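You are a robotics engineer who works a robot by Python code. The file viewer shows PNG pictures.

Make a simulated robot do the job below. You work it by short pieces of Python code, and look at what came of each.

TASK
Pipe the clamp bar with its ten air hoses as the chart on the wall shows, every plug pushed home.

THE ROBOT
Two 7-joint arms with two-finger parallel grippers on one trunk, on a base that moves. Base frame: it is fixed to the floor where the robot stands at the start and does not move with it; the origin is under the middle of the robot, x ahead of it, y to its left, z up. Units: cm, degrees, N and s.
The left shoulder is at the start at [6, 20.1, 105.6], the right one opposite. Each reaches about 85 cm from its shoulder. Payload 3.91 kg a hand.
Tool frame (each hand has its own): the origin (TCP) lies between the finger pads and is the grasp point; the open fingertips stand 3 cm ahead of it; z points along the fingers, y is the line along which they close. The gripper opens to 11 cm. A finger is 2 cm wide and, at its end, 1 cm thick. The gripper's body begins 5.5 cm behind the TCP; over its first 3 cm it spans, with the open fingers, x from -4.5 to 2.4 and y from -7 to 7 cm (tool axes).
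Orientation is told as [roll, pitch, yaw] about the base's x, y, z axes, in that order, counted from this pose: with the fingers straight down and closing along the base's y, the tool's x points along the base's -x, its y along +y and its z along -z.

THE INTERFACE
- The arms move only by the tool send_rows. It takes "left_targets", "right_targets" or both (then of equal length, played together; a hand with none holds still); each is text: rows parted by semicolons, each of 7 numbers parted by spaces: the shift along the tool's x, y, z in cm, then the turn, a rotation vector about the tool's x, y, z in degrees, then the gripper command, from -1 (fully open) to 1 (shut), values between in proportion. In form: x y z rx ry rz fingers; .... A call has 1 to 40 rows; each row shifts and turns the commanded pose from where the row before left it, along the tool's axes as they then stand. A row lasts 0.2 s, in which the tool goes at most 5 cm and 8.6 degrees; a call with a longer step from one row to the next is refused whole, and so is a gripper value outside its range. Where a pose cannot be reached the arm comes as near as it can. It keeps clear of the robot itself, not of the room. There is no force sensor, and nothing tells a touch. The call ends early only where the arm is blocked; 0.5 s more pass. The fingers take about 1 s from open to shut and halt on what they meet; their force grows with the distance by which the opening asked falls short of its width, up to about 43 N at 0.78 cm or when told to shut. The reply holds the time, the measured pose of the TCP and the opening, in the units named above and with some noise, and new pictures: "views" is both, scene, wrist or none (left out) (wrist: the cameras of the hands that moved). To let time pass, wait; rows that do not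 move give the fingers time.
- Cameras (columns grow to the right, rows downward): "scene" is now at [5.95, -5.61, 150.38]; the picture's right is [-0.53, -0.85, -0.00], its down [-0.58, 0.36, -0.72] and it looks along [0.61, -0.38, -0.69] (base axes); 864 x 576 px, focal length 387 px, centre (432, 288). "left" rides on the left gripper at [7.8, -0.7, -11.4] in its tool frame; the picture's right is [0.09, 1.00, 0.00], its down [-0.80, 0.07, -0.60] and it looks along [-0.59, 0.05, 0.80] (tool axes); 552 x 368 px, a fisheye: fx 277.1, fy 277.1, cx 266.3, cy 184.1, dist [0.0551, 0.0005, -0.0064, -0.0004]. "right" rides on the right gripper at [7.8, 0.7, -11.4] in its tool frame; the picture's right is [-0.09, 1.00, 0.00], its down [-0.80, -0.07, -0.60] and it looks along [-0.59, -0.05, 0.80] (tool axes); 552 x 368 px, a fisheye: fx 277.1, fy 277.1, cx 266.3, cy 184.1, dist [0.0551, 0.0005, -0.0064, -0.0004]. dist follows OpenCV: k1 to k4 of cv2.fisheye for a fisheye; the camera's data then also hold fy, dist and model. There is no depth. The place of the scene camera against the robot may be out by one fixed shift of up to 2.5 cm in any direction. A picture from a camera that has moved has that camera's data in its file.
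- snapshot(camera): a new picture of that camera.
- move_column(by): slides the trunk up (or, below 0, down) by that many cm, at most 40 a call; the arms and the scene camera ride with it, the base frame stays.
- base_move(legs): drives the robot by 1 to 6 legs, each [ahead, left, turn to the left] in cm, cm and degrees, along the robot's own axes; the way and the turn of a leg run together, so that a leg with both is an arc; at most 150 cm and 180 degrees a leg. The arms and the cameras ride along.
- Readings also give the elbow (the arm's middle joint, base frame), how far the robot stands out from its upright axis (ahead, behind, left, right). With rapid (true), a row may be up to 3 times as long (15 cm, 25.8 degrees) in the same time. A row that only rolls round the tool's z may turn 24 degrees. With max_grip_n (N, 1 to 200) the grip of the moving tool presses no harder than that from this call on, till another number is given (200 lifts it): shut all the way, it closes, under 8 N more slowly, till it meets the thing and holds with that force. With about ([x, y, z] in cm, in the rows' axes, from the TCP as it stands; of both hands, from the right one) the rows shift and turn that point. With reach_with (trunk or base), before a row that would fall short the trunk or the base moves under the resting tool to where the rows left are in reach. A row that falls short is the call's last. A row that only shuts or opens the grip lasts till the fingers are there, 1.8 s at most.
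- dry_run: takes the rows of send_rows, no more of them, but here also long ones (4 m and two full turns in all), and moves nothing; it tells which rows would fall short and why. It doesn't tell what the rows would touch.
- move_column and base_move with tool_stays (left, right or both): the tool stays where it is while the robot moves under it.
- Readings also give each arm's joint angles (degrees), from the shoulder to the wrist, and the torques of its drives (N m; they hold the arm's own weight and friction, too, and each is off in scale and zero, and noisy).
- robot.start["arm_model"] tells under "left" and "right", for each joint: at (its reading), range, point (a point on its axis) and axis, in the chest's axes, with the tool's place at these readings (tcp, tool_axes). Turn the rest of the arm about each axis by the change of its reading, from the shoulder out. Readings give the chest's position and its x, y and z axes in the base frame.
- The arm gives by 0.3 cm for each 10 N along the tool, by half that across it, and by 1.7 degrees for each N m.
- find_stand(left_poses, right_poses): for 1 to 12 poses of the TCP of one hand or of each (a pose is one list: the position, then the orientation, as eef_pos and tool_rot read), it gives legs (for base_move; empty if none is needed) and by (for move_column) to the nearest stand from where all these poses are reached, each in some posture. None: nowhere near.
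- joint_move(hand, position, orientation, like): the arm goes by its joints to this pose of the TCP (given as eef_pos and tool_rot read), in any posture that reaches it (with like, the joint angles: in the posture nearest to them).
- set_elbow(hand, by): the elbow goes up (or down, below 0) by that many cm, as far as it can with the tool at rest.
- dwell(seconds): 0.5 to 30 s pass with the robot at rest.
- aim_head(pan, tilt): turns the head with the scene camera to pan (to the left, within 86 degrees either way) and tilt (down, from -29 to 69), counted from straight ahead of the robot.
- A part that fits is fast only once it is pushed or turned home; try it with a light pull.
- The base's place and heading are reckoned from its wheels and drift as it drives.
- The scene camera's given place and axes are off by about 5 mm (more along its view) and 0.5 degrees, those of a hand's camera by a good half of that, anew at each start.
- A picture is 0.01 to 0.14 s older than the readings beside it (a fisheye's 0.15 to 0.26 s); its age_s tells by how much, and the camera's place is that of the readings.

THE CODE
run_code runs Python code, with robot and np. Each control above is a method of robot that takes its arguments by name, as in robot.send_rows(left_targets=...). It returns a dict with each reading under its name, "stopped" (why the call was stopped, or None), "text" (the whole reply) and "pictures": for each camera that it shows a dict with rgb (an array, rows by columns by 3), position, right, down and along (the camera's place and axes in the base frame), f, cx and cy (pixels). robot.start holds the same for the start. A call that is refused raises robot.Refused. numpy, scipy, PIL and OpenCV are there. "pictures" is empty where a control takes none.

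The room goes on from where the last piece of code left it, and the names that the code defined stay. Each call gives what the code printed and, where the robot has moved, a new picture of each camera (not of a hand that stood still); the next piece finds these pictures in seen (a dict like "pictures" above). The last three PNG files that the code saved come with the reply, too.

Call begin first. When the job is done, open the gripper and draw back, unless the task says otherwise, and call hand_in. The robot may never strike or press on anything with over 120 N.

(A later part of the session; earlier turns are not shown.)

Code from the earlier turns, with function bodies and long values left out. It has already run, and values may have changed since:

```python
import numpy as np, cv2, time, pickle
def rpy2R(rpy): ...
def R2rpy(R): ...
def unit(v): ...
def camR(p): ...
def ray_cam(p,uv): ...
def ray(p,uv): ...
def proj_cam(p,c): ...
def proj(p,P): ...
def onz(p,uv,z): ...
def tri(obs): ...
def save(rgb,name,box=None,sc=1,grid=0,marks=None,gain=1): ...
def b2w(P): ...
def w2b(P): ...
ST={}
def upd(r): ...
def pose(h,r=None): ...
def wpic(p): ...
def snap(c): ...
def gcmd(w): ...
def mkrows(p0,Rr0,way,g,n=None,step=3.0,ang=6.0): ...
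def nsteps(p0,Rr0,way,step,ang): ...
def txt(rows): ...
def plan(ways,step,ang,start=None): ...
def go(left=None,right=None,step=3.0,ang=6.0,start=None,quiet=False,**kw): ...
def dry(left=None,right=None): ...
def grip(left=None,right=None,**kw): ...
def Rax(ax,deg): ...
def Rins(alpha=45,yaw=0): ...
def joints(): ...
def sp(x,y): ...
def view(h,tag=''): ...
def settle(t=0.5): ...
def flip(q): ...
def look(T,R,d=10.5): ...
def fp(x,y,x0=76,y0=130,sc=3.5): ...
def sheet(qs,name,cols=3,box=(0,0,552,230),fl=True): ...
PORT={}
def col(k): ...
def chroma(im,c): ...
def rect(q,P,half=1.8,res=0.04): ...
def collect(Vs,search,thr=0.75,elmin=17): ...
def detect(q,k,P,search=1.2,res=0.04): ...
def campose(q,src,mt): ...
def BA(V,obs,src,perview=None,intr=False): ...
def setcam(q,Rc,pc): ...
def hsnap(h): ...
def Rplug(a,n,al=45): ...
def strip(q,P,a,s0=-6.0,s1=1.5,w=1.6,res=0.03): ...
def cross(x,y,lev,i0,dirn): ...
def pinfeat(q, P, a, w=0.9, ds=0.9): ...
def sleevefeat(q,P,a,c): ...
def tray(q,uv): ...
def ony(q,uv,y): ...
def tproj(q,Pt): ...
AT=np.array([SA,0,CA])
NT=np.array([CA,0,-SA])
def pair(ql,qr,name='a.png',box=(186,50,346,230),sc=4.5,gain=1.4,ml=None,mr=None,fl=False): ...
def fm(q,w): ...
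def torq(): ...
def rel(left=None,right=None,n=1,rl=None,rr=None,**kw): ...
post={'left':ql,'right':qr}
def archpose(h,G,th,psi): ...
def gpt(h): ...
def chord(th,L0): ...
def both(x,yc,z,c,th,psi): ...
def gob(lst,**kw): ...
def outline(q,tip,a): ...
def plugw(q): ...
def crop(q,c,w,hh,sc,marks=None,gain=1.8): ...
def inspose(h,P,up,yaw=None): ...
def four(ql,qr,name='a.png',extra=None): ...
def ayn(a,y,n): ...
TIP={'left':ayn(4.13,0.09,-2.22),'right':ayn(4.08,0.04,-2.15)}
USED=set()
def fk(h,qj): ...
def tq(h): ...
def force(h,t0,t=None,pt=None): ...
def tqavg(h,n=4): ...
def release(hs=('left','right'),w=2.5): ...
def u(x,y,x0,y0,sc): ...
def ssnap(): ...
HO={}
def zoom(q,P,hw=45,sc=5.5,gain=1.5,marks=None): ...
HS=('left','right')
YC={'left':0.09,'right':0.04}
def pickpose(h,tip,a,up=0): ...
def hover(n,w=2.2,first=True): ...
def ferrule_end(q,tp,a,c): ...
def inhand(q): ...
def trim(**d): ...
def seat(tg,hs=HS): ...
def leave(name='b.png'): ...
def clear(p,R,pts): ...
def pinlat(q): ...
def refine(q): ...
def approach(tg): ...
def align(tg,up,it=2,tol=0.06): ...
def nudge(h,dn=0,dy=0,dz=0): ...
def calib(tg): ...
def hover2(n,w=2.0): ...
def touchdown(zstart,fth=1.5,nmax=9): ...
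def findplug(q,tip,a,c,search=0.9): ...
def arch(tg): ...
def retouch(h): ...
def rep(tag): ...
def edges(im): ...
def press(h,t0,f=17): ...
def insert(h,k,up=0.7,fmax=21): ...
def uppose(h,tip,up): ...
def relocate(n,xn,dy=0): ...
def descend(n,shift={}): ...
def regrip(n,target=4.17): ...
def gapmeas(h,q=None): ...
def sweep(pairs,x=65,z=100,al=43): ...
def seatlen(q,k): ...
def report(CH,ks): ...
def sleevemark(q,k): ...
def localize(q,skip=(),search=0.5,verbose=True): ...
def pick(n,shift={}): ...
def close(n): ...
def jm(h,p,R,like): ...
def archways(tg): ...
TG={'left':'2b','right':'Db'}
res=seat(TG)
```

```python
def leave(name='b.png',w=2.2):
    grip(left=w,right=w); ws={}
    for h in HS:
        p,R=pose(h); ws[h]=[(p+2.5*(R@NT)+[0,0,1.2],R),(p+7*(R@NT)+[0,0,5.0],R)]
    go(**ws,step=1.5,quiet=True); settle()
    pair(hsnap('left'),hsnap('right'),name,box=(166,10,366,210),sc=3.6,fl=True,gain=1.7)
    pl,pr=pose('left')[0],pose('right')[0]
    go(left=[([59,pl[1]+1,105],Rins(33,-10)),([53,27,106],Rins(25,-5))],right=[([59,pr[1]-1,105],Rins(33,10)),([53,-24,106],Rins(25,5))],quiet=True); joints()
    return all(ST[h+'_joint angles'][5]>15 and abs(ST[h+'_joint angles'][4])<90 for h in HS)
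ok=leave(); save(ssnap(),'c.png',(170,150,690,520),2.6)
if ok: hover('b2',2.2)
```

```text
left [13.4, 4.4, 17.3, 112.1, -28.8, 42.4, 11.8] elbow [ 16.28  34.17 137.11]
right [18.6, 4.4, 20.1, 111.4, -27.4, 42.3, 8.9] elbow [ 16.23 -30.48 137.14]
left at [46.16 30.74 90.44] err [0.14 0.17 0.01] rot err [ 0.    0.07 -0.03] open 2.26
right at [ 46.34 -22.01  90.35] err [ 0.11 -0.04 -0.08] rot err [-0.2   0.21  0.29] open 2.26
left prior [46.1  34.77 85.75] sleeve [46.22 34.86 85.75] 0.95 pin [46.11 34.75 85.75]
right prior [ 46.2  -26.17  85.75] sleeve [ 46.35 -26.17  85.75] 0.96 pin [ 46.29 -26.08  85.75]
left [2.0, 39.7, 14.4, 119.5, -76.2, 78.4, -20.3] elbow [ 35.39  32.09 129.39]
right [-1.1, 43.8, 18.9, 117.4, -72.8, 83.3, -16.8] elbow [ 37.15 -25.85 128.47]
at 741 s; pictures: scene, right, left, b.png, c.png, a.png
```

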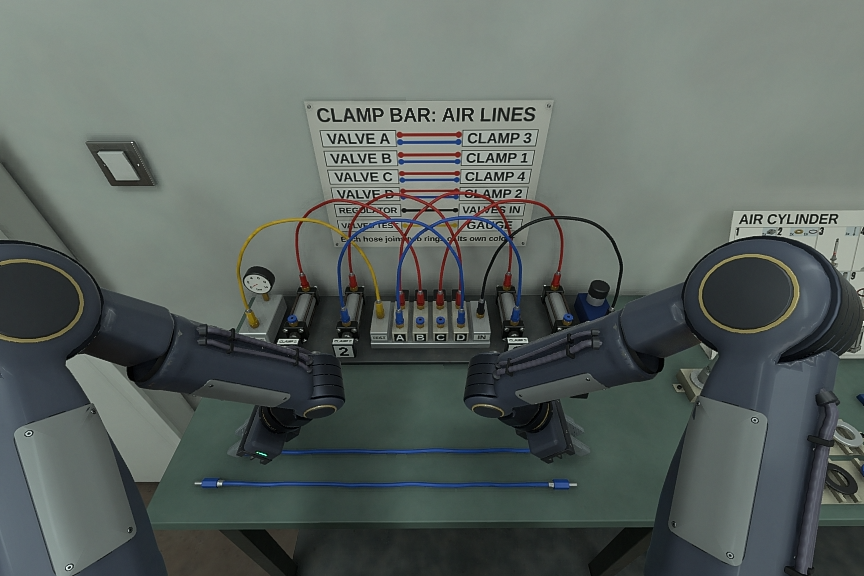

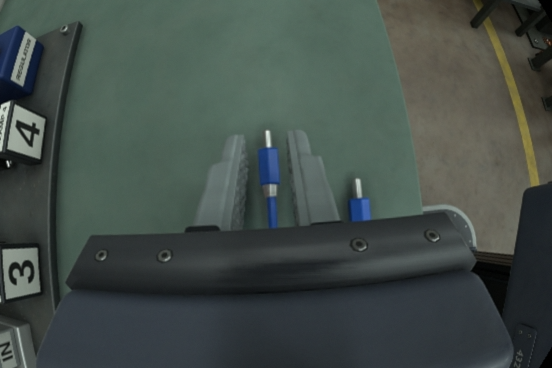

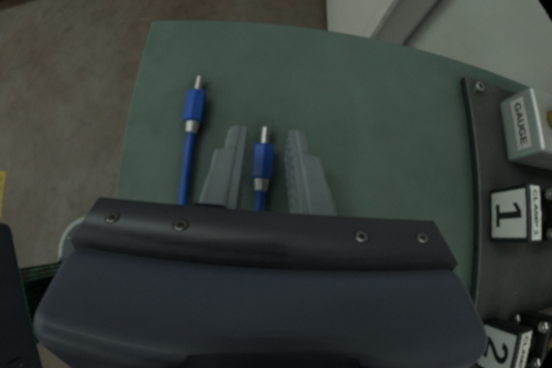

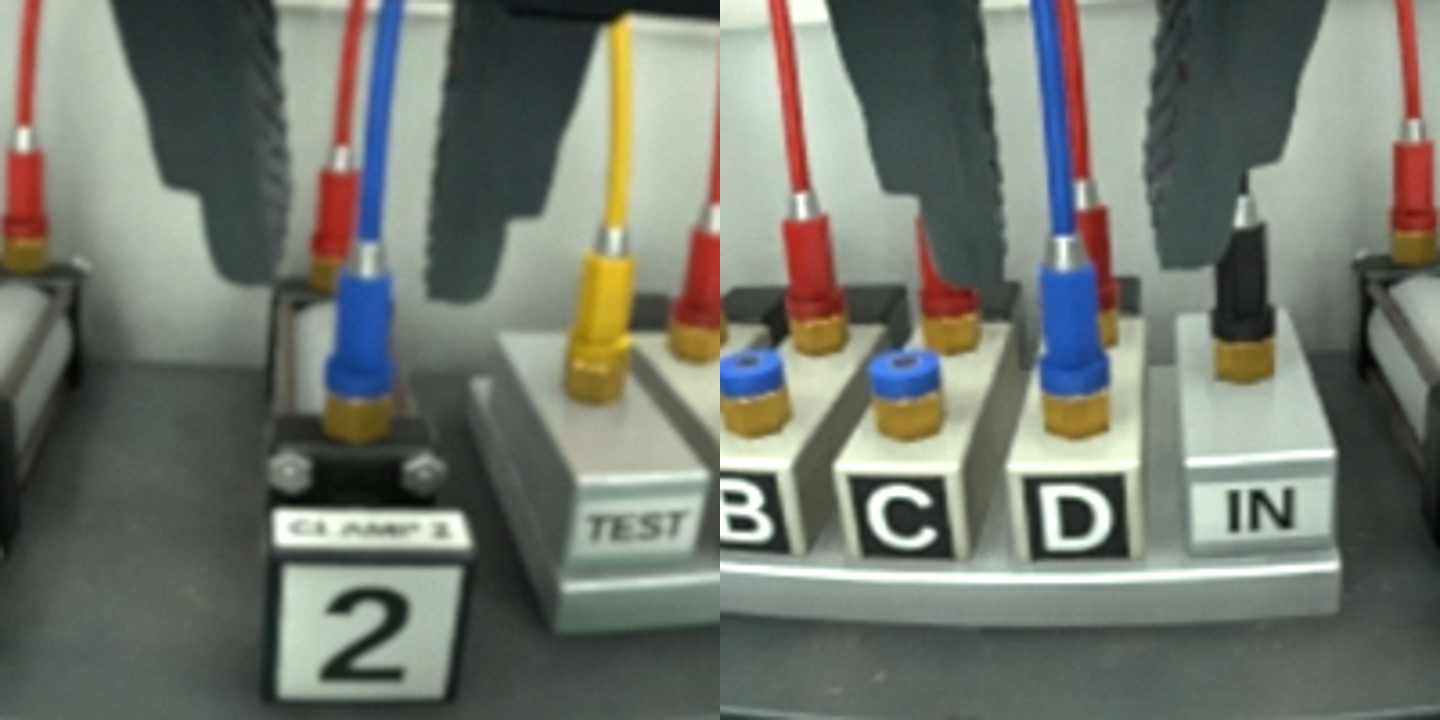

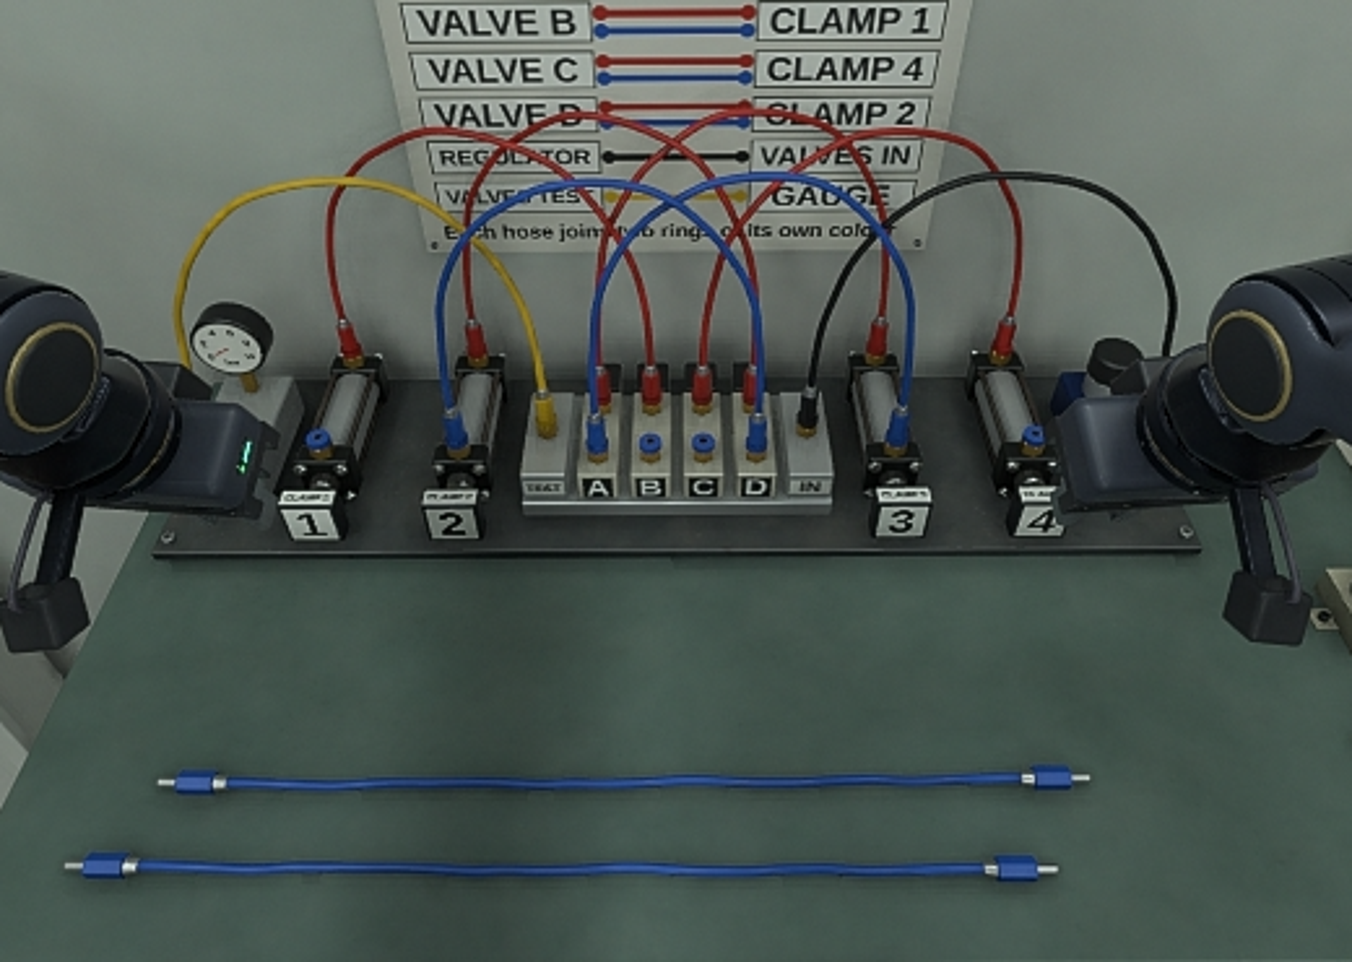

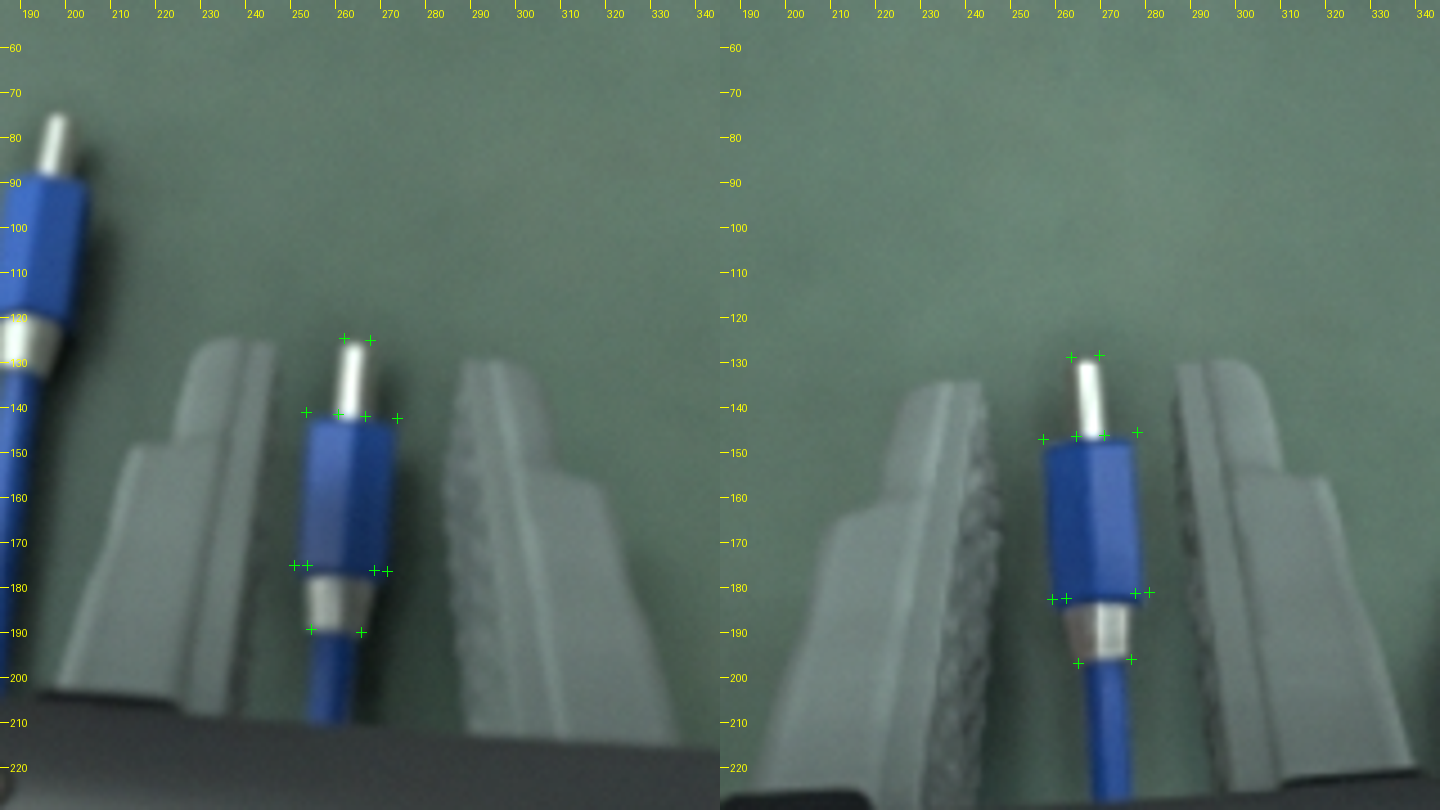

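```python
def close(n):
    print('open',grip(left=0,right=0)); settle()
    for h in HS:
        q=hsnap(h); post[h]=q; X,d,fe=inhand(q); l2=d['se']-fe[1]
        n0,l0,w={'left':(-2.21,3.69,0.35),'right':(-2.20,3.693,0.7)}[h]
        nn=n0+float(np.clip(np.nan_to_num((l2-l0)/l0*15.7*w),-0.18,0.06))
        TIP[h]=ayn(X@AT,YC[h],nn); print(h,'a %.2f len %.3f %.3f tc %.2f n %.2f'%(X@AT,d['se']-fe[0],l2,d['tc'],nn))
    pair(post['left'],post['right'],ml=outline(post['left'],*plugw(post['left'])),mr=outline(post['right'],*plugw(post['right'])))
    return all(1.25<ST[h+'_opening']<1.45 for h in HS)
TG={'left':'Cb','right':'4b'}; YAW={'left':-6,'right':10}
if pick('b2'): arch(TG)
```

```text
left corr [0.02 0.07 0.  ] 0.96
right corr [-0.01 -0.04  0.  ] 0.97
right touch 5.0 z 87.81
left touch 4.5 z 87.86
{'left': np.float64(87.82), 'right': np.float64(87.87)}
open (1.33, 1.35)
left a 4.16 len 4.514 3.675 tc 0.06 n -2.23
right a 4.14 len 4.463 3.672 tc -0.08 n -2.26
left at [ 61.66  -0.84 102.49] err [-0.11  0.23  0.13] rot err [-0.08 -0.09 -0.07] open 1.33
right at [ 61.7  -27.94 102.46] err [-0.08  0.13  0.12] rot err [-0.1  -0.22  0.06] open 1.35
left [-27.1, 38.2, 12.0, 101.4, -85.7, 40.0, 90.6] elbow [ 32.71  22.49 133.72]
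right [24.0, 15.1, 12.7, 109.9, -7.1, 10.0, -25.0] elbow [ 21.96 -32.54 135.12]
open 1.33 1.35
at 758 s; pictures: scene, right, left, a.png
```

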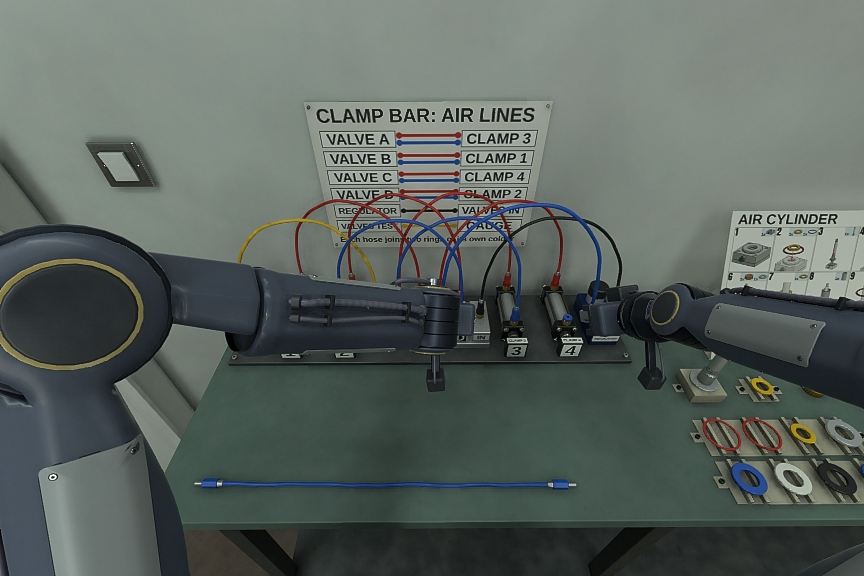

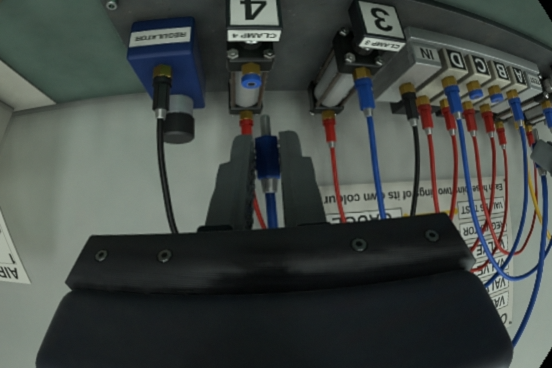

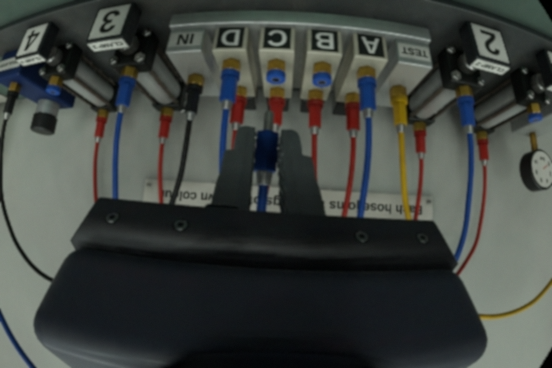

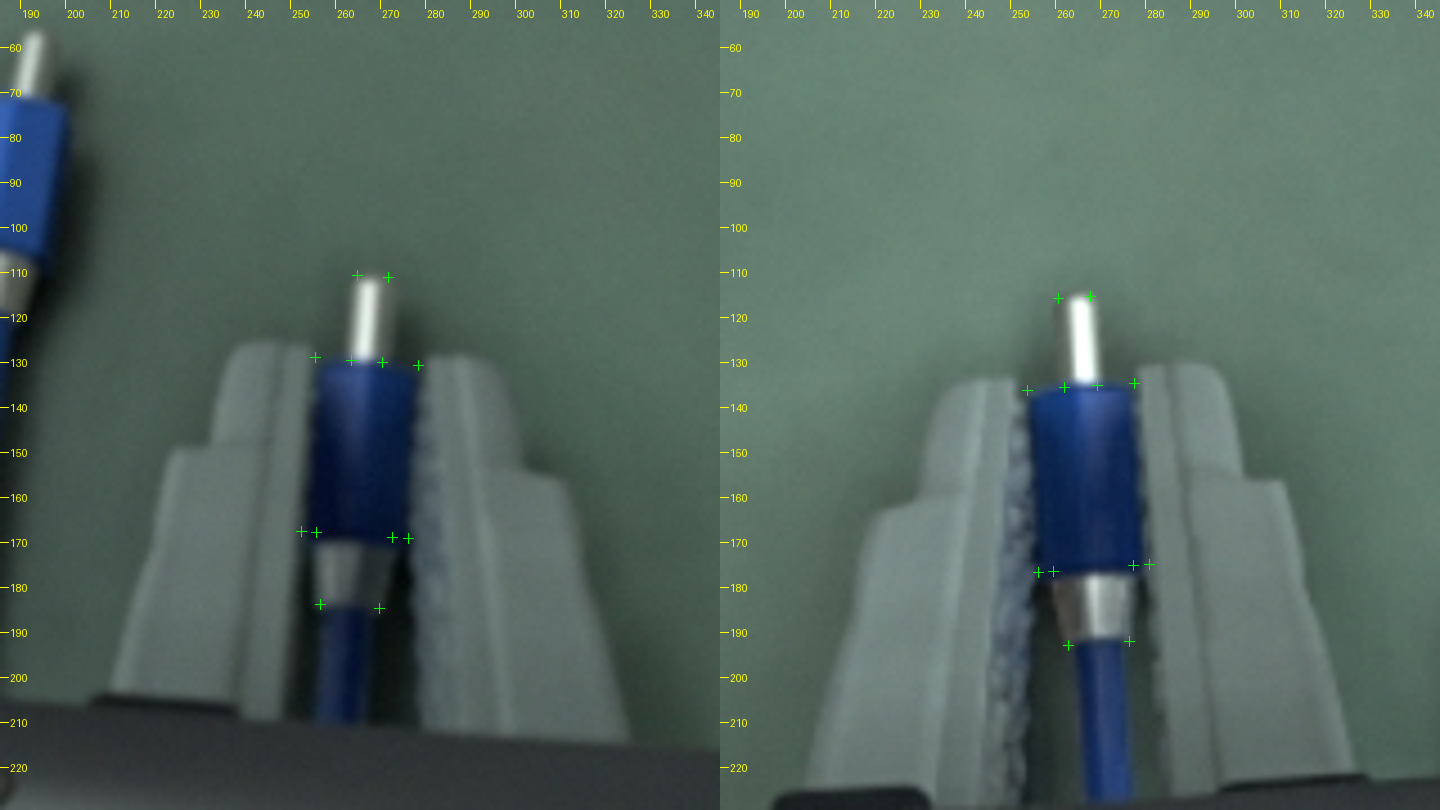

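```python
Q=approach(TG)
```

```text
left loc [-0.03 -0.05  0.03 -0.02 -0.01 -0.16] {'Cb': 0.1, 'Bb': 0.1} {'3r': 0.02, 'Ar': -0.02, 'Dr': -0.03, 'T': 0.05, '2b': -0.01, '3b': 0.06}
left pin lateral 0.040 score 19.3
right loc [-0.02 -0.07 -0.05 -0.02  0.02 -0.02] {'4b': 0.0} {'3b': 0.0}
right pin lateral -0.020 score 28.5
left loc [ 0.02 -0.03 -0.01 -0.04 -0.   -0.11] {'Cb': 0.1, 'Bb': 0.1} {'3r': 0.0, 'Ar': -0.0, 'Dr': -0.02, '2b': 0.02, '3b': 0.05}
right loc [ 0.03  0.02 -0.05  0.    0.02 -0.01] {'4b': 0.0} {'3b': 0.02}
left tip off [-0.01 -0.01 -0.01] axis [0.02 0.1 ]
right tip off [-0.01 -0.04  0.02] axis [0.18 0.04]
{'left': (np.float64(-0.0400000000000007), 13.301721215248108), 'right': (np.float64(-0.010000000000000675), 15.415525436401367)}
left [-23.0, 49.5, 9.6, 90.7, -90.7, 35.3, 89.9] elbow [ 37.4   20.6  129.28]
right [18.5, 30.2, 6.9, 97.9, -9.4, 6.8, -22.9] elbow [ 29.8  -33.22 131.51]
at 762 s; pictures: scene, right, left, a.png
```

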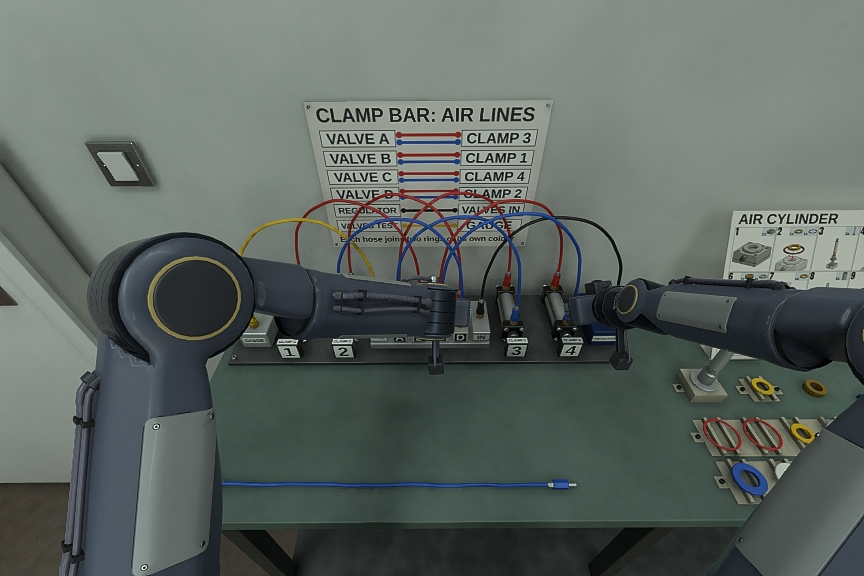

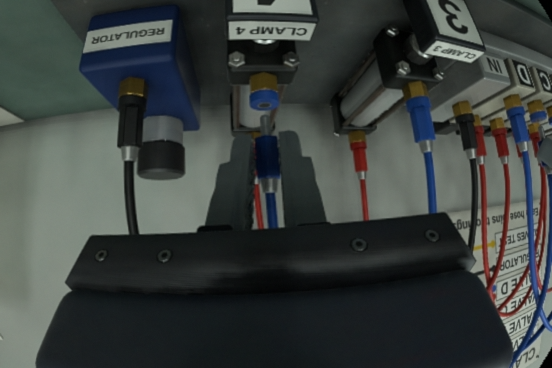

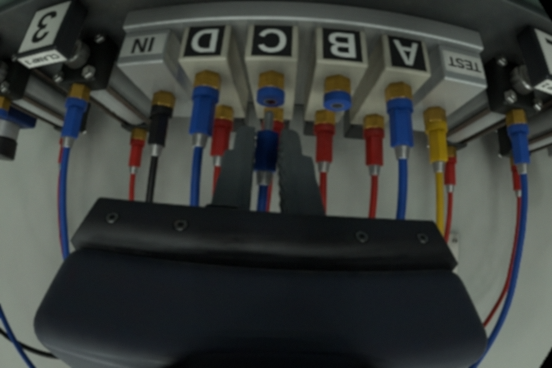

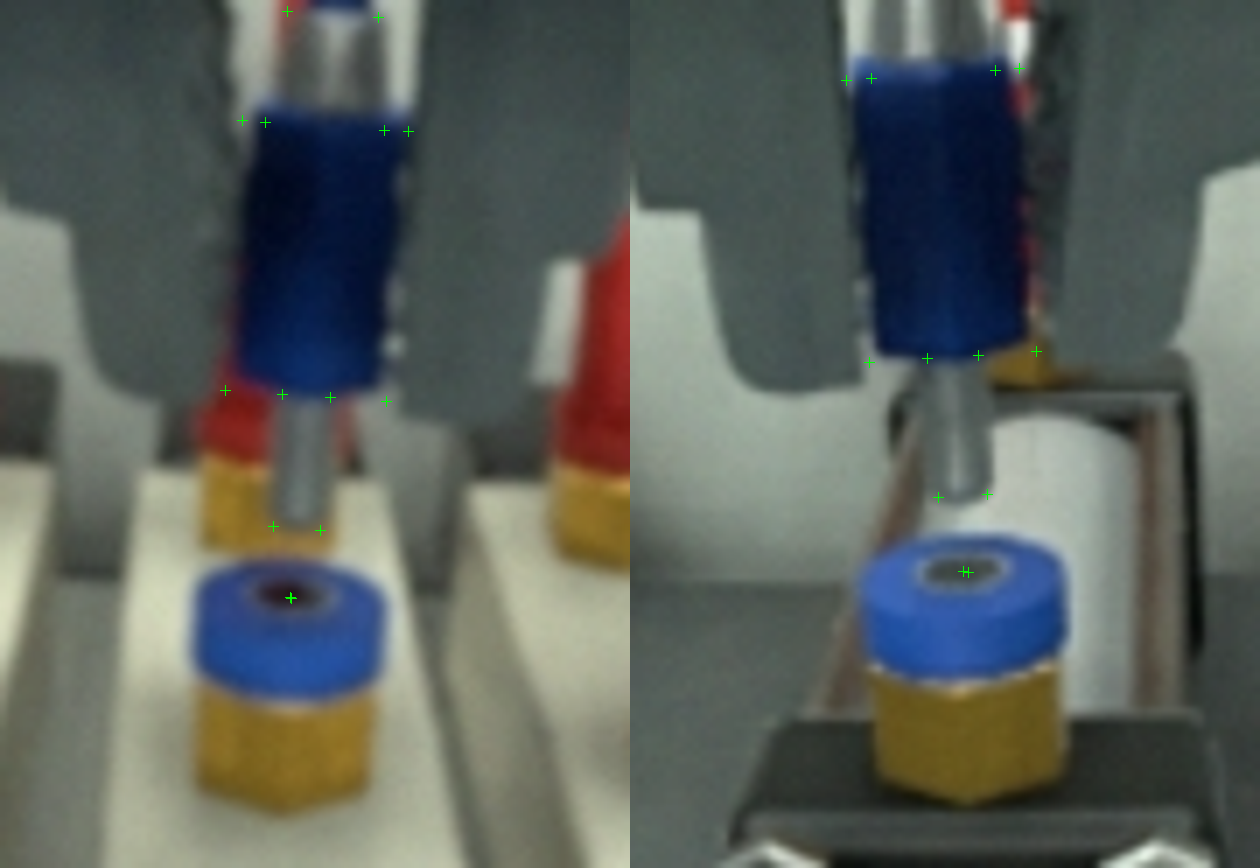

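```python
res=seat(TG)
if all(res.values()): calib(TG)
joints()
```

```text
left final push 19 N len 3.280 -> rest 1.2 N len 3.297
left Cb push 23 N depth 1.51 len 3.265; pull -4.4 N len 3.304 lat [-2.86  4.43] OK
0.5:0.48/-0 0.8:0.77/-0 1.0:1.00/0 1.2:1.03/4 1.5:1.36/2 1.8:1.44/6 2.0:1.61/7 2.2:1.59/11 2.5:2.09/9 2.8:2.16/11 3.0:2.17/15 3.2:2.18/20 3.5:2.20/23 2.3:2.15/1 2.1:2.15/1 2.0:2.14/-2 1.9:2.14/-5
right final push 17 N len 3.240 -> rest 2.0 N len 3.270
right 4b push 22 N depth 1.59 len 3.263; pull -4.1 N len 3.272 lat [-1.69  0.38] OK
0.5:0.43/0 0.8:0.78/1 1.0:0.86/1 1.2:1.19/3 1.5:1.43/3 1.8:1.63/6 2.0:1.76/9 2.2:1.69/11 2.5:2.18/10 2.8:2.24/11 3.0:2.25/16 3.2:2.26/20 3.5:2.28/22 2.3:2.24/3 2.2:2.23/-1 2.1:2.25/-4
left loc [-0.08 -0.03  0.   -0.    0.01 -0.03] {} {'Ar': -0.0, '3b': 0.01}
left port in tool a,y,n [ 2.79  0.13 -2.25] model tip [ 4.16  0.12 -2.23]
right loc [-0.01 -0.06  0.   -0.    0.    0.02] {} {'Db': -0.03, '3b': 0.03}
right port in tool a,y,n [ 2.69 -0.02 -2.21] model tip [ 4.14  0.01 -2.26]
left [-23.3, 51.8, 7.9, 91.2, -94.8, 34.0, 94.8] elbow [ 38.2   19.45 128.81]
right [19.8, 32.9, 7.4, 98.6, -9.9, 3.2, -23.6] elbow [ 31.09 -33.66 130.1 ]
at 787 s; pictures: scene, right, left, a.png
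```

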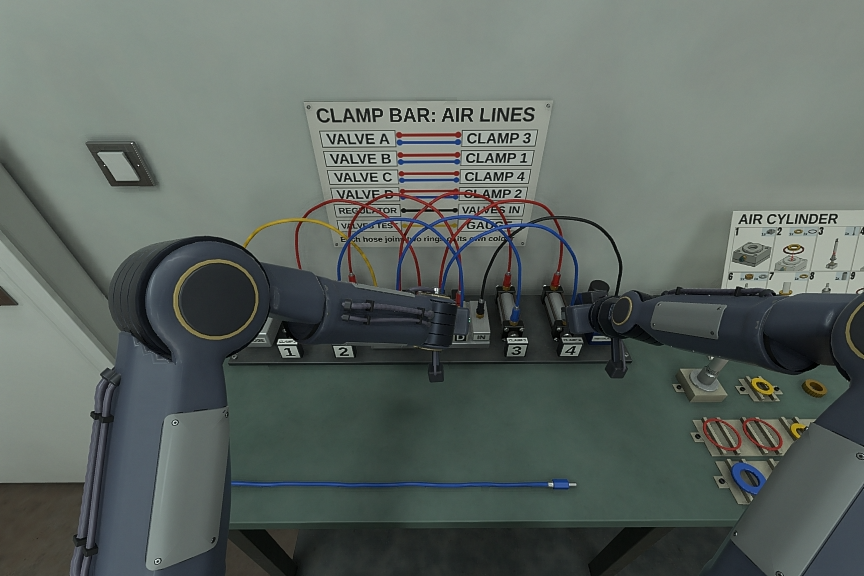

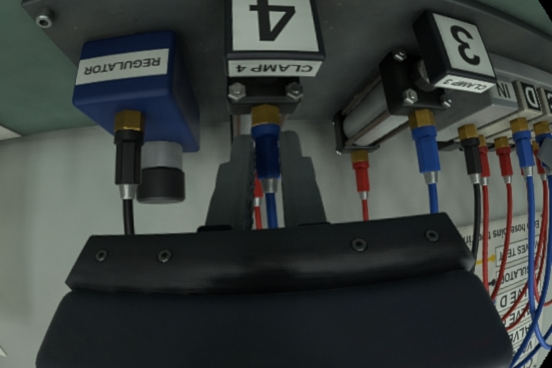

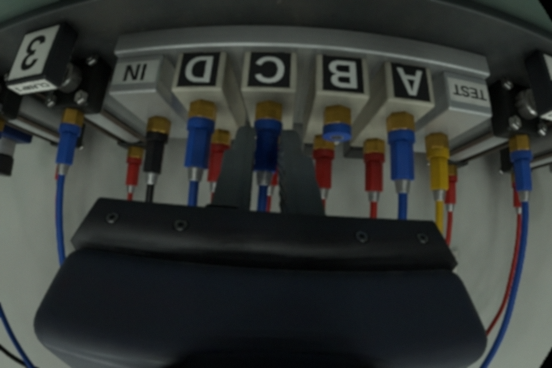

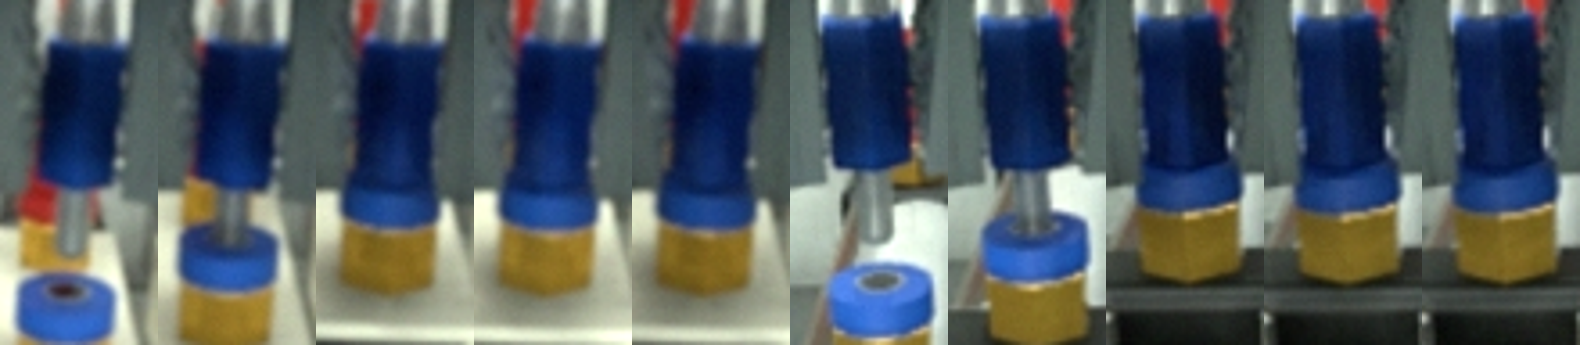

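```python
ok=leave()
print(ok)
print(joints('left') if True else '', joints('right'))
```

```text
left [13.3, 4.1, 16.7, 112.3, -28.0, 41.9, 11.0] elbow [ 15.97  34.39 137.19]
right [10.4, 3.6, 11.2, 111.7, -26.0, 41.7, 7.1] elbow [ 16.09 -30.   137.02]
True
Traceback (most recent call last):
  File "code99", line 3, in <module>
    print(joints('left') if True else '', joints('right'))
          ~~~~~~^^^^^^^^
TypeError: joints() takes 0 positional arguments but 1 was given
at 794 s; pictures: scene, right, left, b.png
```

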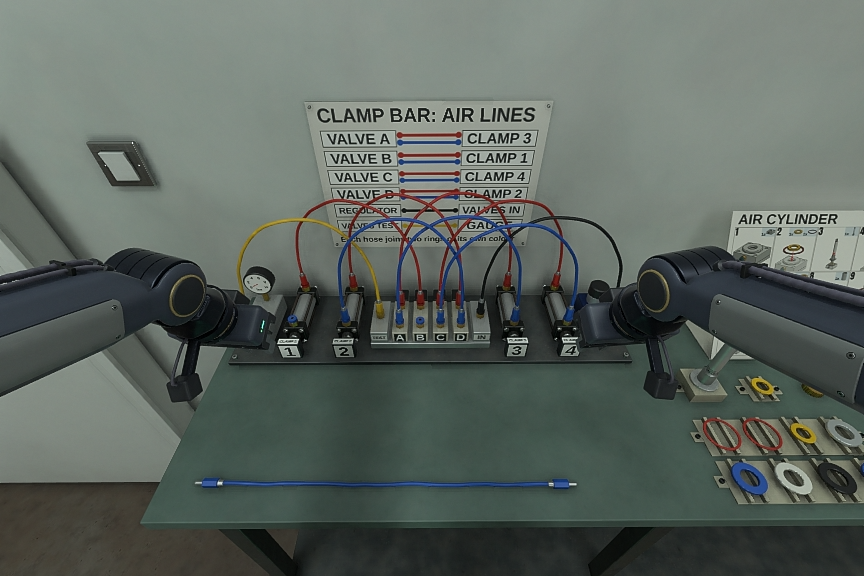

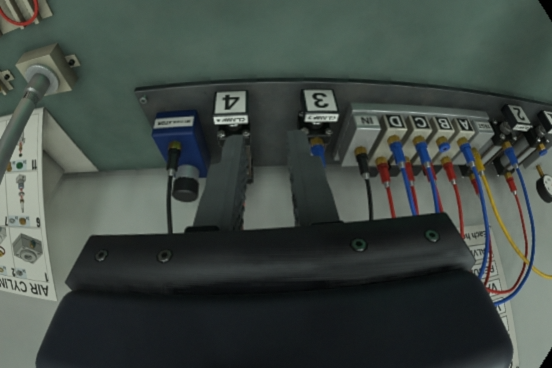

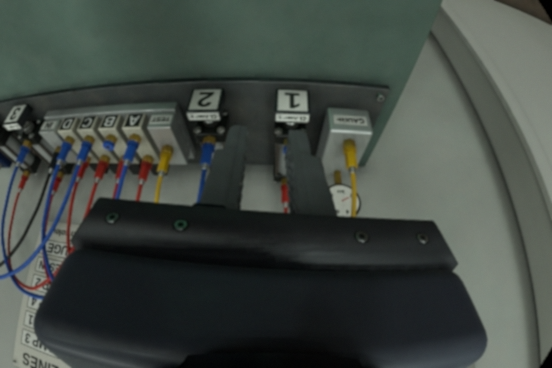

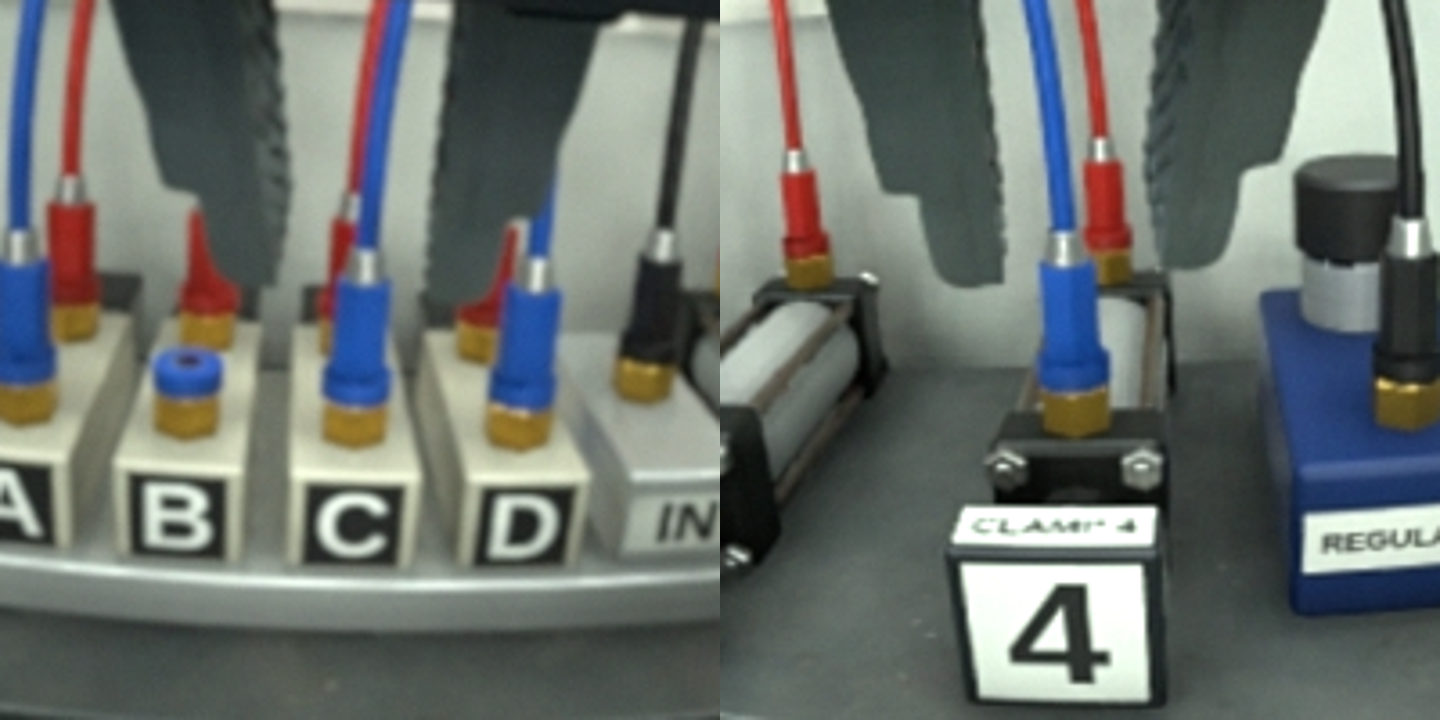

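```python
print(HO['b1'], USED)
hover('b1',2.2)
joints()
```

```text
{'c': 'b', 'left': array([40.9 , 38.5 , 85.75]), 'right': array([ 40.51, -22.48,  85.75])} {'R', '4r', '3r', 'Ar', 'Dr', 'T', 'Db', 'Cb', 'G', 'Br', '1r', 'Ab', 'Cr', '4b', '2b', 'I', '2r', '3b'}
left at [40.95 34.37 90.43] err [ 0.13  0.07 -0.  ] rot err [0.3  0.42 0.23] open 2.21
right at [ 40.6  -18.24  90.44] err [0.05 0.05 0.01] rot err [-0.   -0.07 -0.23] open 2.26
left prior [40.9  38.5  85.75] sleeve [41.08 38.59 85.75] 0.96 pin [40.97 38.45 85.75]
right prior [ 40.51 -22.48  85.75] sleeve [ 40.66 -22.48  85.75] 0.95 pin [ 40.55 -22.41  85.75]
left [8.6, 33.7, 15.4, 130.7, -81.1, 75.7, -16.6] elbow [ 32.21  34.42 131.06]
right [-9.8, 44.5, 19.4, 124.8, -65.8, 82.4, -5.7] elbow [ 37.03 -22.3  129.64]
left [8.6, 33.7, 15.4, 130.7, -81.1, 75.7, -16.6] elbow [ 32.21  34.42 131.06]
right [-9.8, 44.5, 19.4, 124.8, -65.8, 82.4, -5.7] elbow [ 37.03 -22.3  129.64]
at 800 s; pictures: scene, right, left, a.png
```

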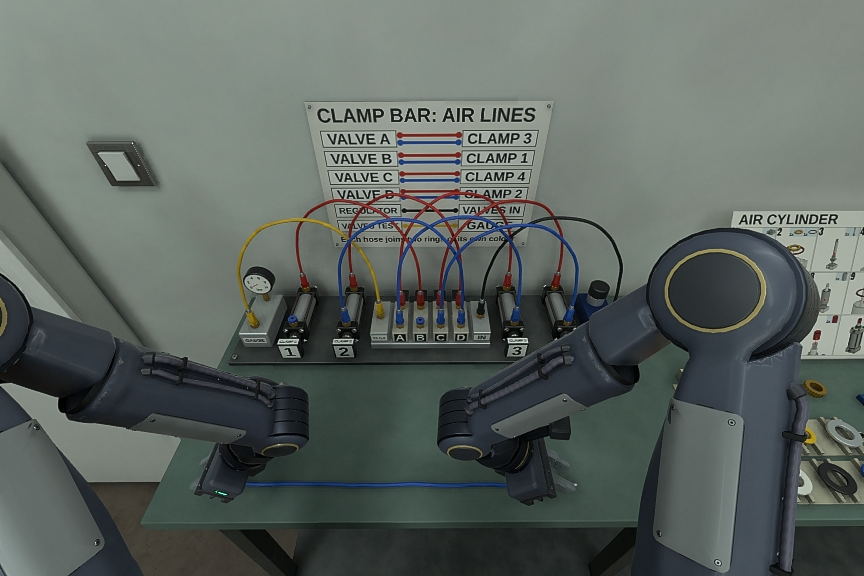

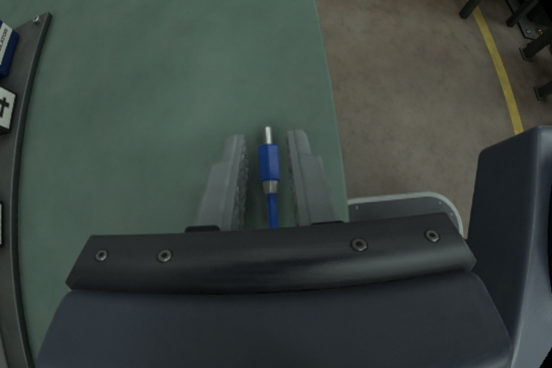

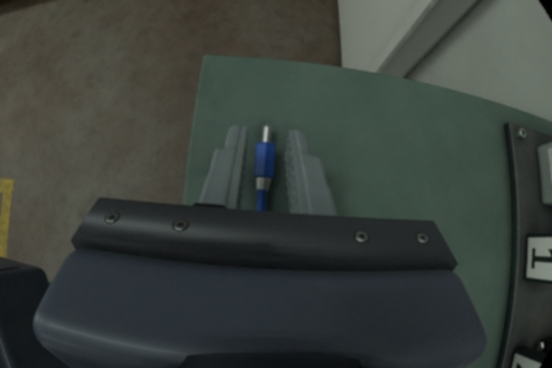

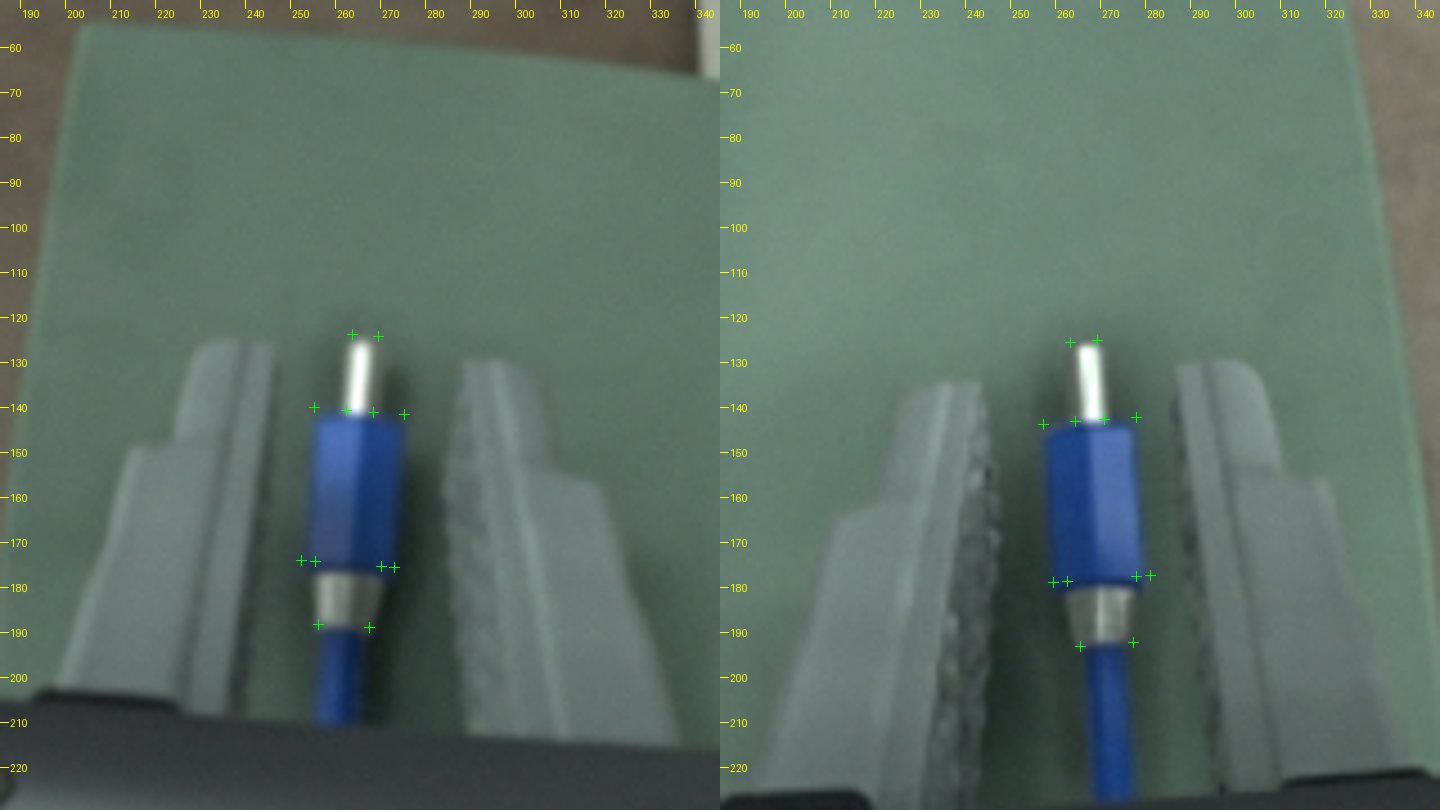

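```python
TG={'left':'1b','right':'Bb'}; YAW={'left':-8,'right':5}
if pick('b1'): arch(TG)
```

```text
left corr [0.01 0.02 0.  ] 0.96
right corr [-0.1   0.08  0.  ] 0.97
right touch 4.3 z 87.84
left touch 4.9 z 87.84
{'left': np.float64(87.82), 'right': np.float64(88.03)}
open (1.34, 1.33)
left a 4.23 len 4.522 3.694 tc 0.07 n -2.20
right a 4.07 len 4.445 3.656 tc -0.09 n -2.31
left at [ 61.6   29.38 102.44] err [-0.21 -0.24  0.01] rot err [0.52 0.13 0.29] open 1.34
right at [ 61.55   2.97 102.36] err [-0.16  0.22  0.09] rot err [-0.21 -0.02  0.29] open 1.33
left [6.3, 15.1, -1.4, 112.0, -26.1, 7.9, 0.8] elbow [ 22.51  34.22 135.97]
right [-24.6, 36.0, 12.3, 103.8, -86.5, 39.4, 90.3] elbow [ 31.88 -19.8  134.11]
open 1.34 1.33
at 816 s; pictures: scene, right, left, a.png
```

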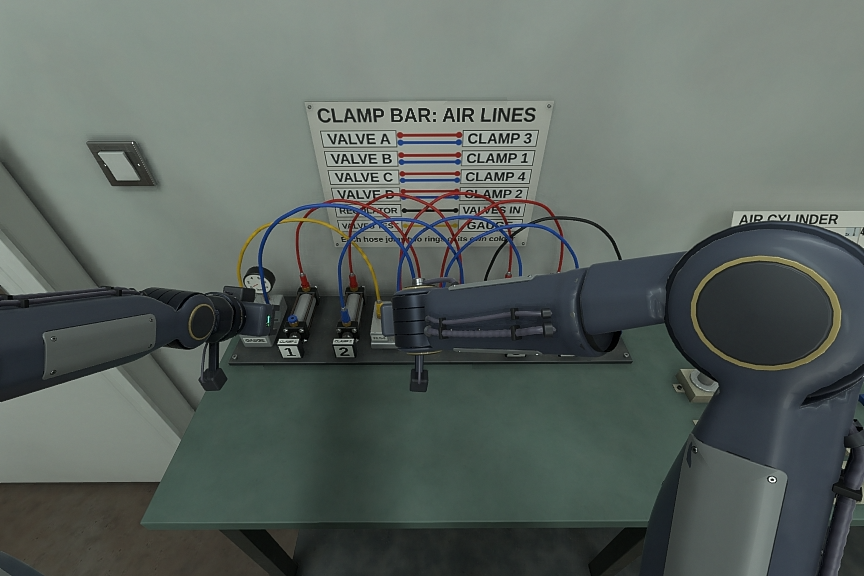

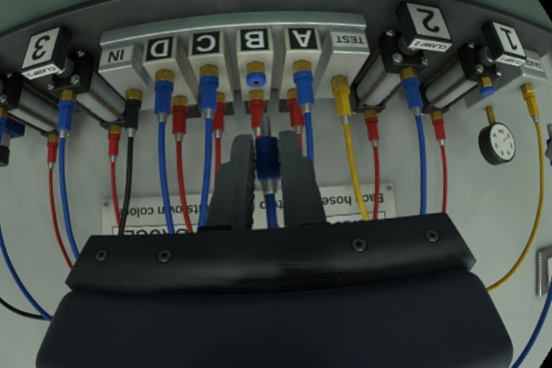

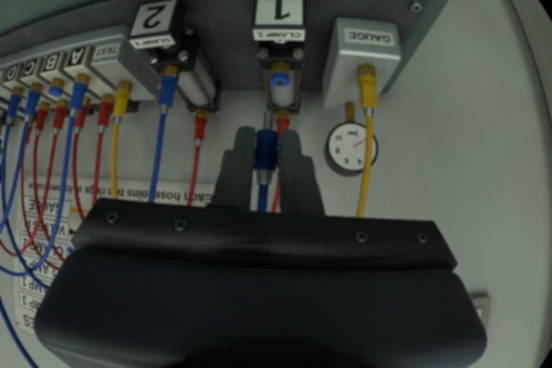

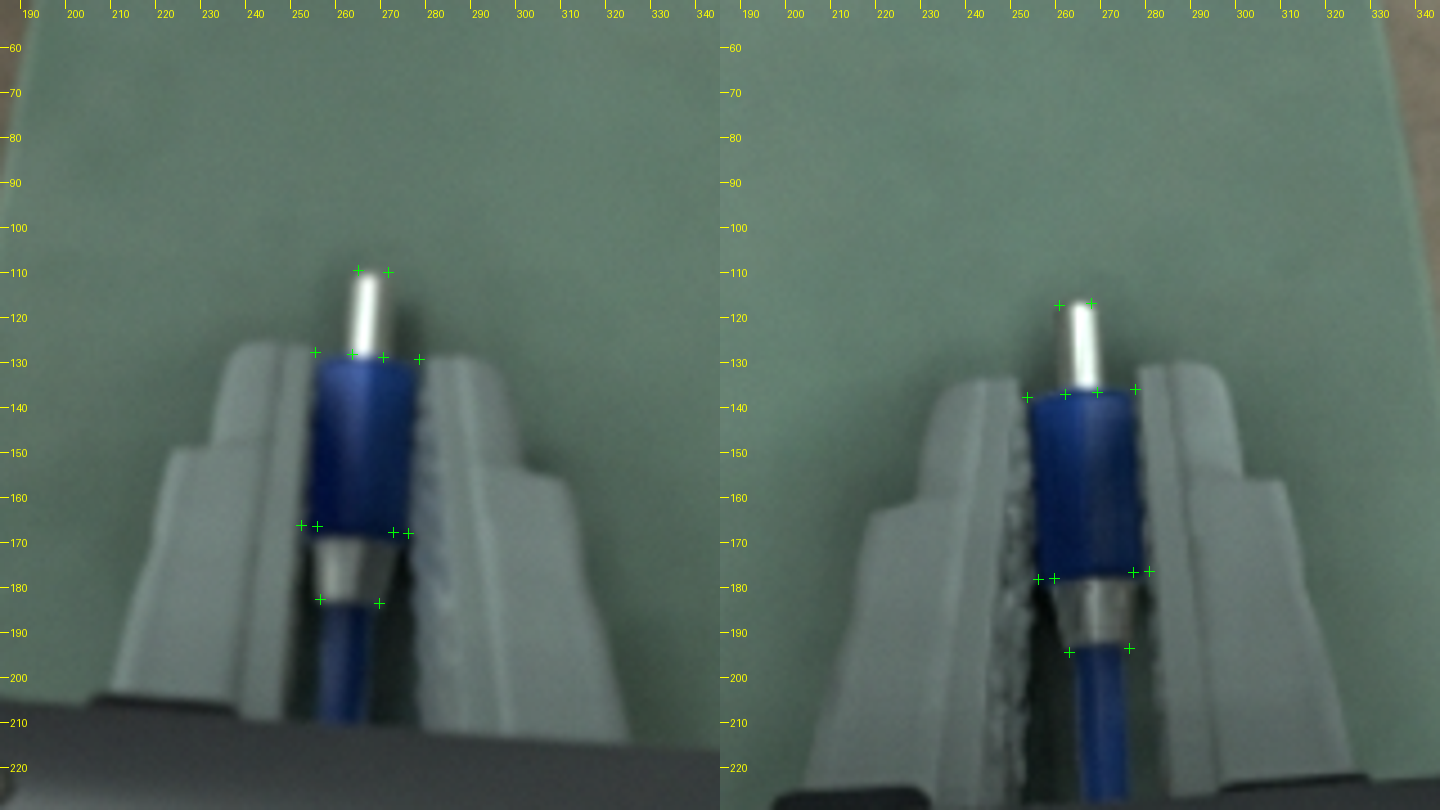

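```python
Q=approach(TG)
```

```text
left loc [-0.   -0.05 -0.1  -0.01  0.04 -0.02] {'1b': 0.0} {'G': 0.01, '2b': -0.0}
left pin lateral 0.020 score 14.3
right loc [ 0.08  0.01  0.07  0.01 -0.04  0.03] {'Bb': 0.0} {'Ar': 0.01, 'Dr': -0.01, 'T': 0.05, '2b': -0.01, '2r': -0.02}
right pin lateral -0.000 score 27.0
left loc [ 0.05 -0.07 -0.04 -0.01  0.01 -0.  ] {'1b': 0.0} {'G': 0.0, '2b': -0.02}
right loc [-0.05  0.03 -0.    0.    0.01  0.04] {} {'Ar': 0.01, 'Dr': -0.0, '2b': -0.01, '2r': -0.01}
left tip off [ 0.   -0.06 -0.03] axis [ 0.39 -0.07]
right tip off [0.08 0.02 0.1 ] axis [0.18 0.16]
left tip off [ 0.01 -0.04 -0.01] axis [ 0.39 -0.07]
right tip off [-0.01 -0.02 -0.04] axis [0.19 0.12]
{'left': (np.float64(-0.020000000000000684), 15.154314041137695), 'right': (np.float64(-0.020000000000000684), 23.75698983669281)}
left [8.3, 30.3, -1.2, 100.3, -25.7, 3.5, -0.3] elbow [ 30.86  34.43 132.56]
right [-21.2, 47.2, 8.2, 94.0, -93.3, 33.4, 92.5] elbow [ 36.89 -17.51 130.14]
at 821 s; pictures: scene, right, left, a.png
```

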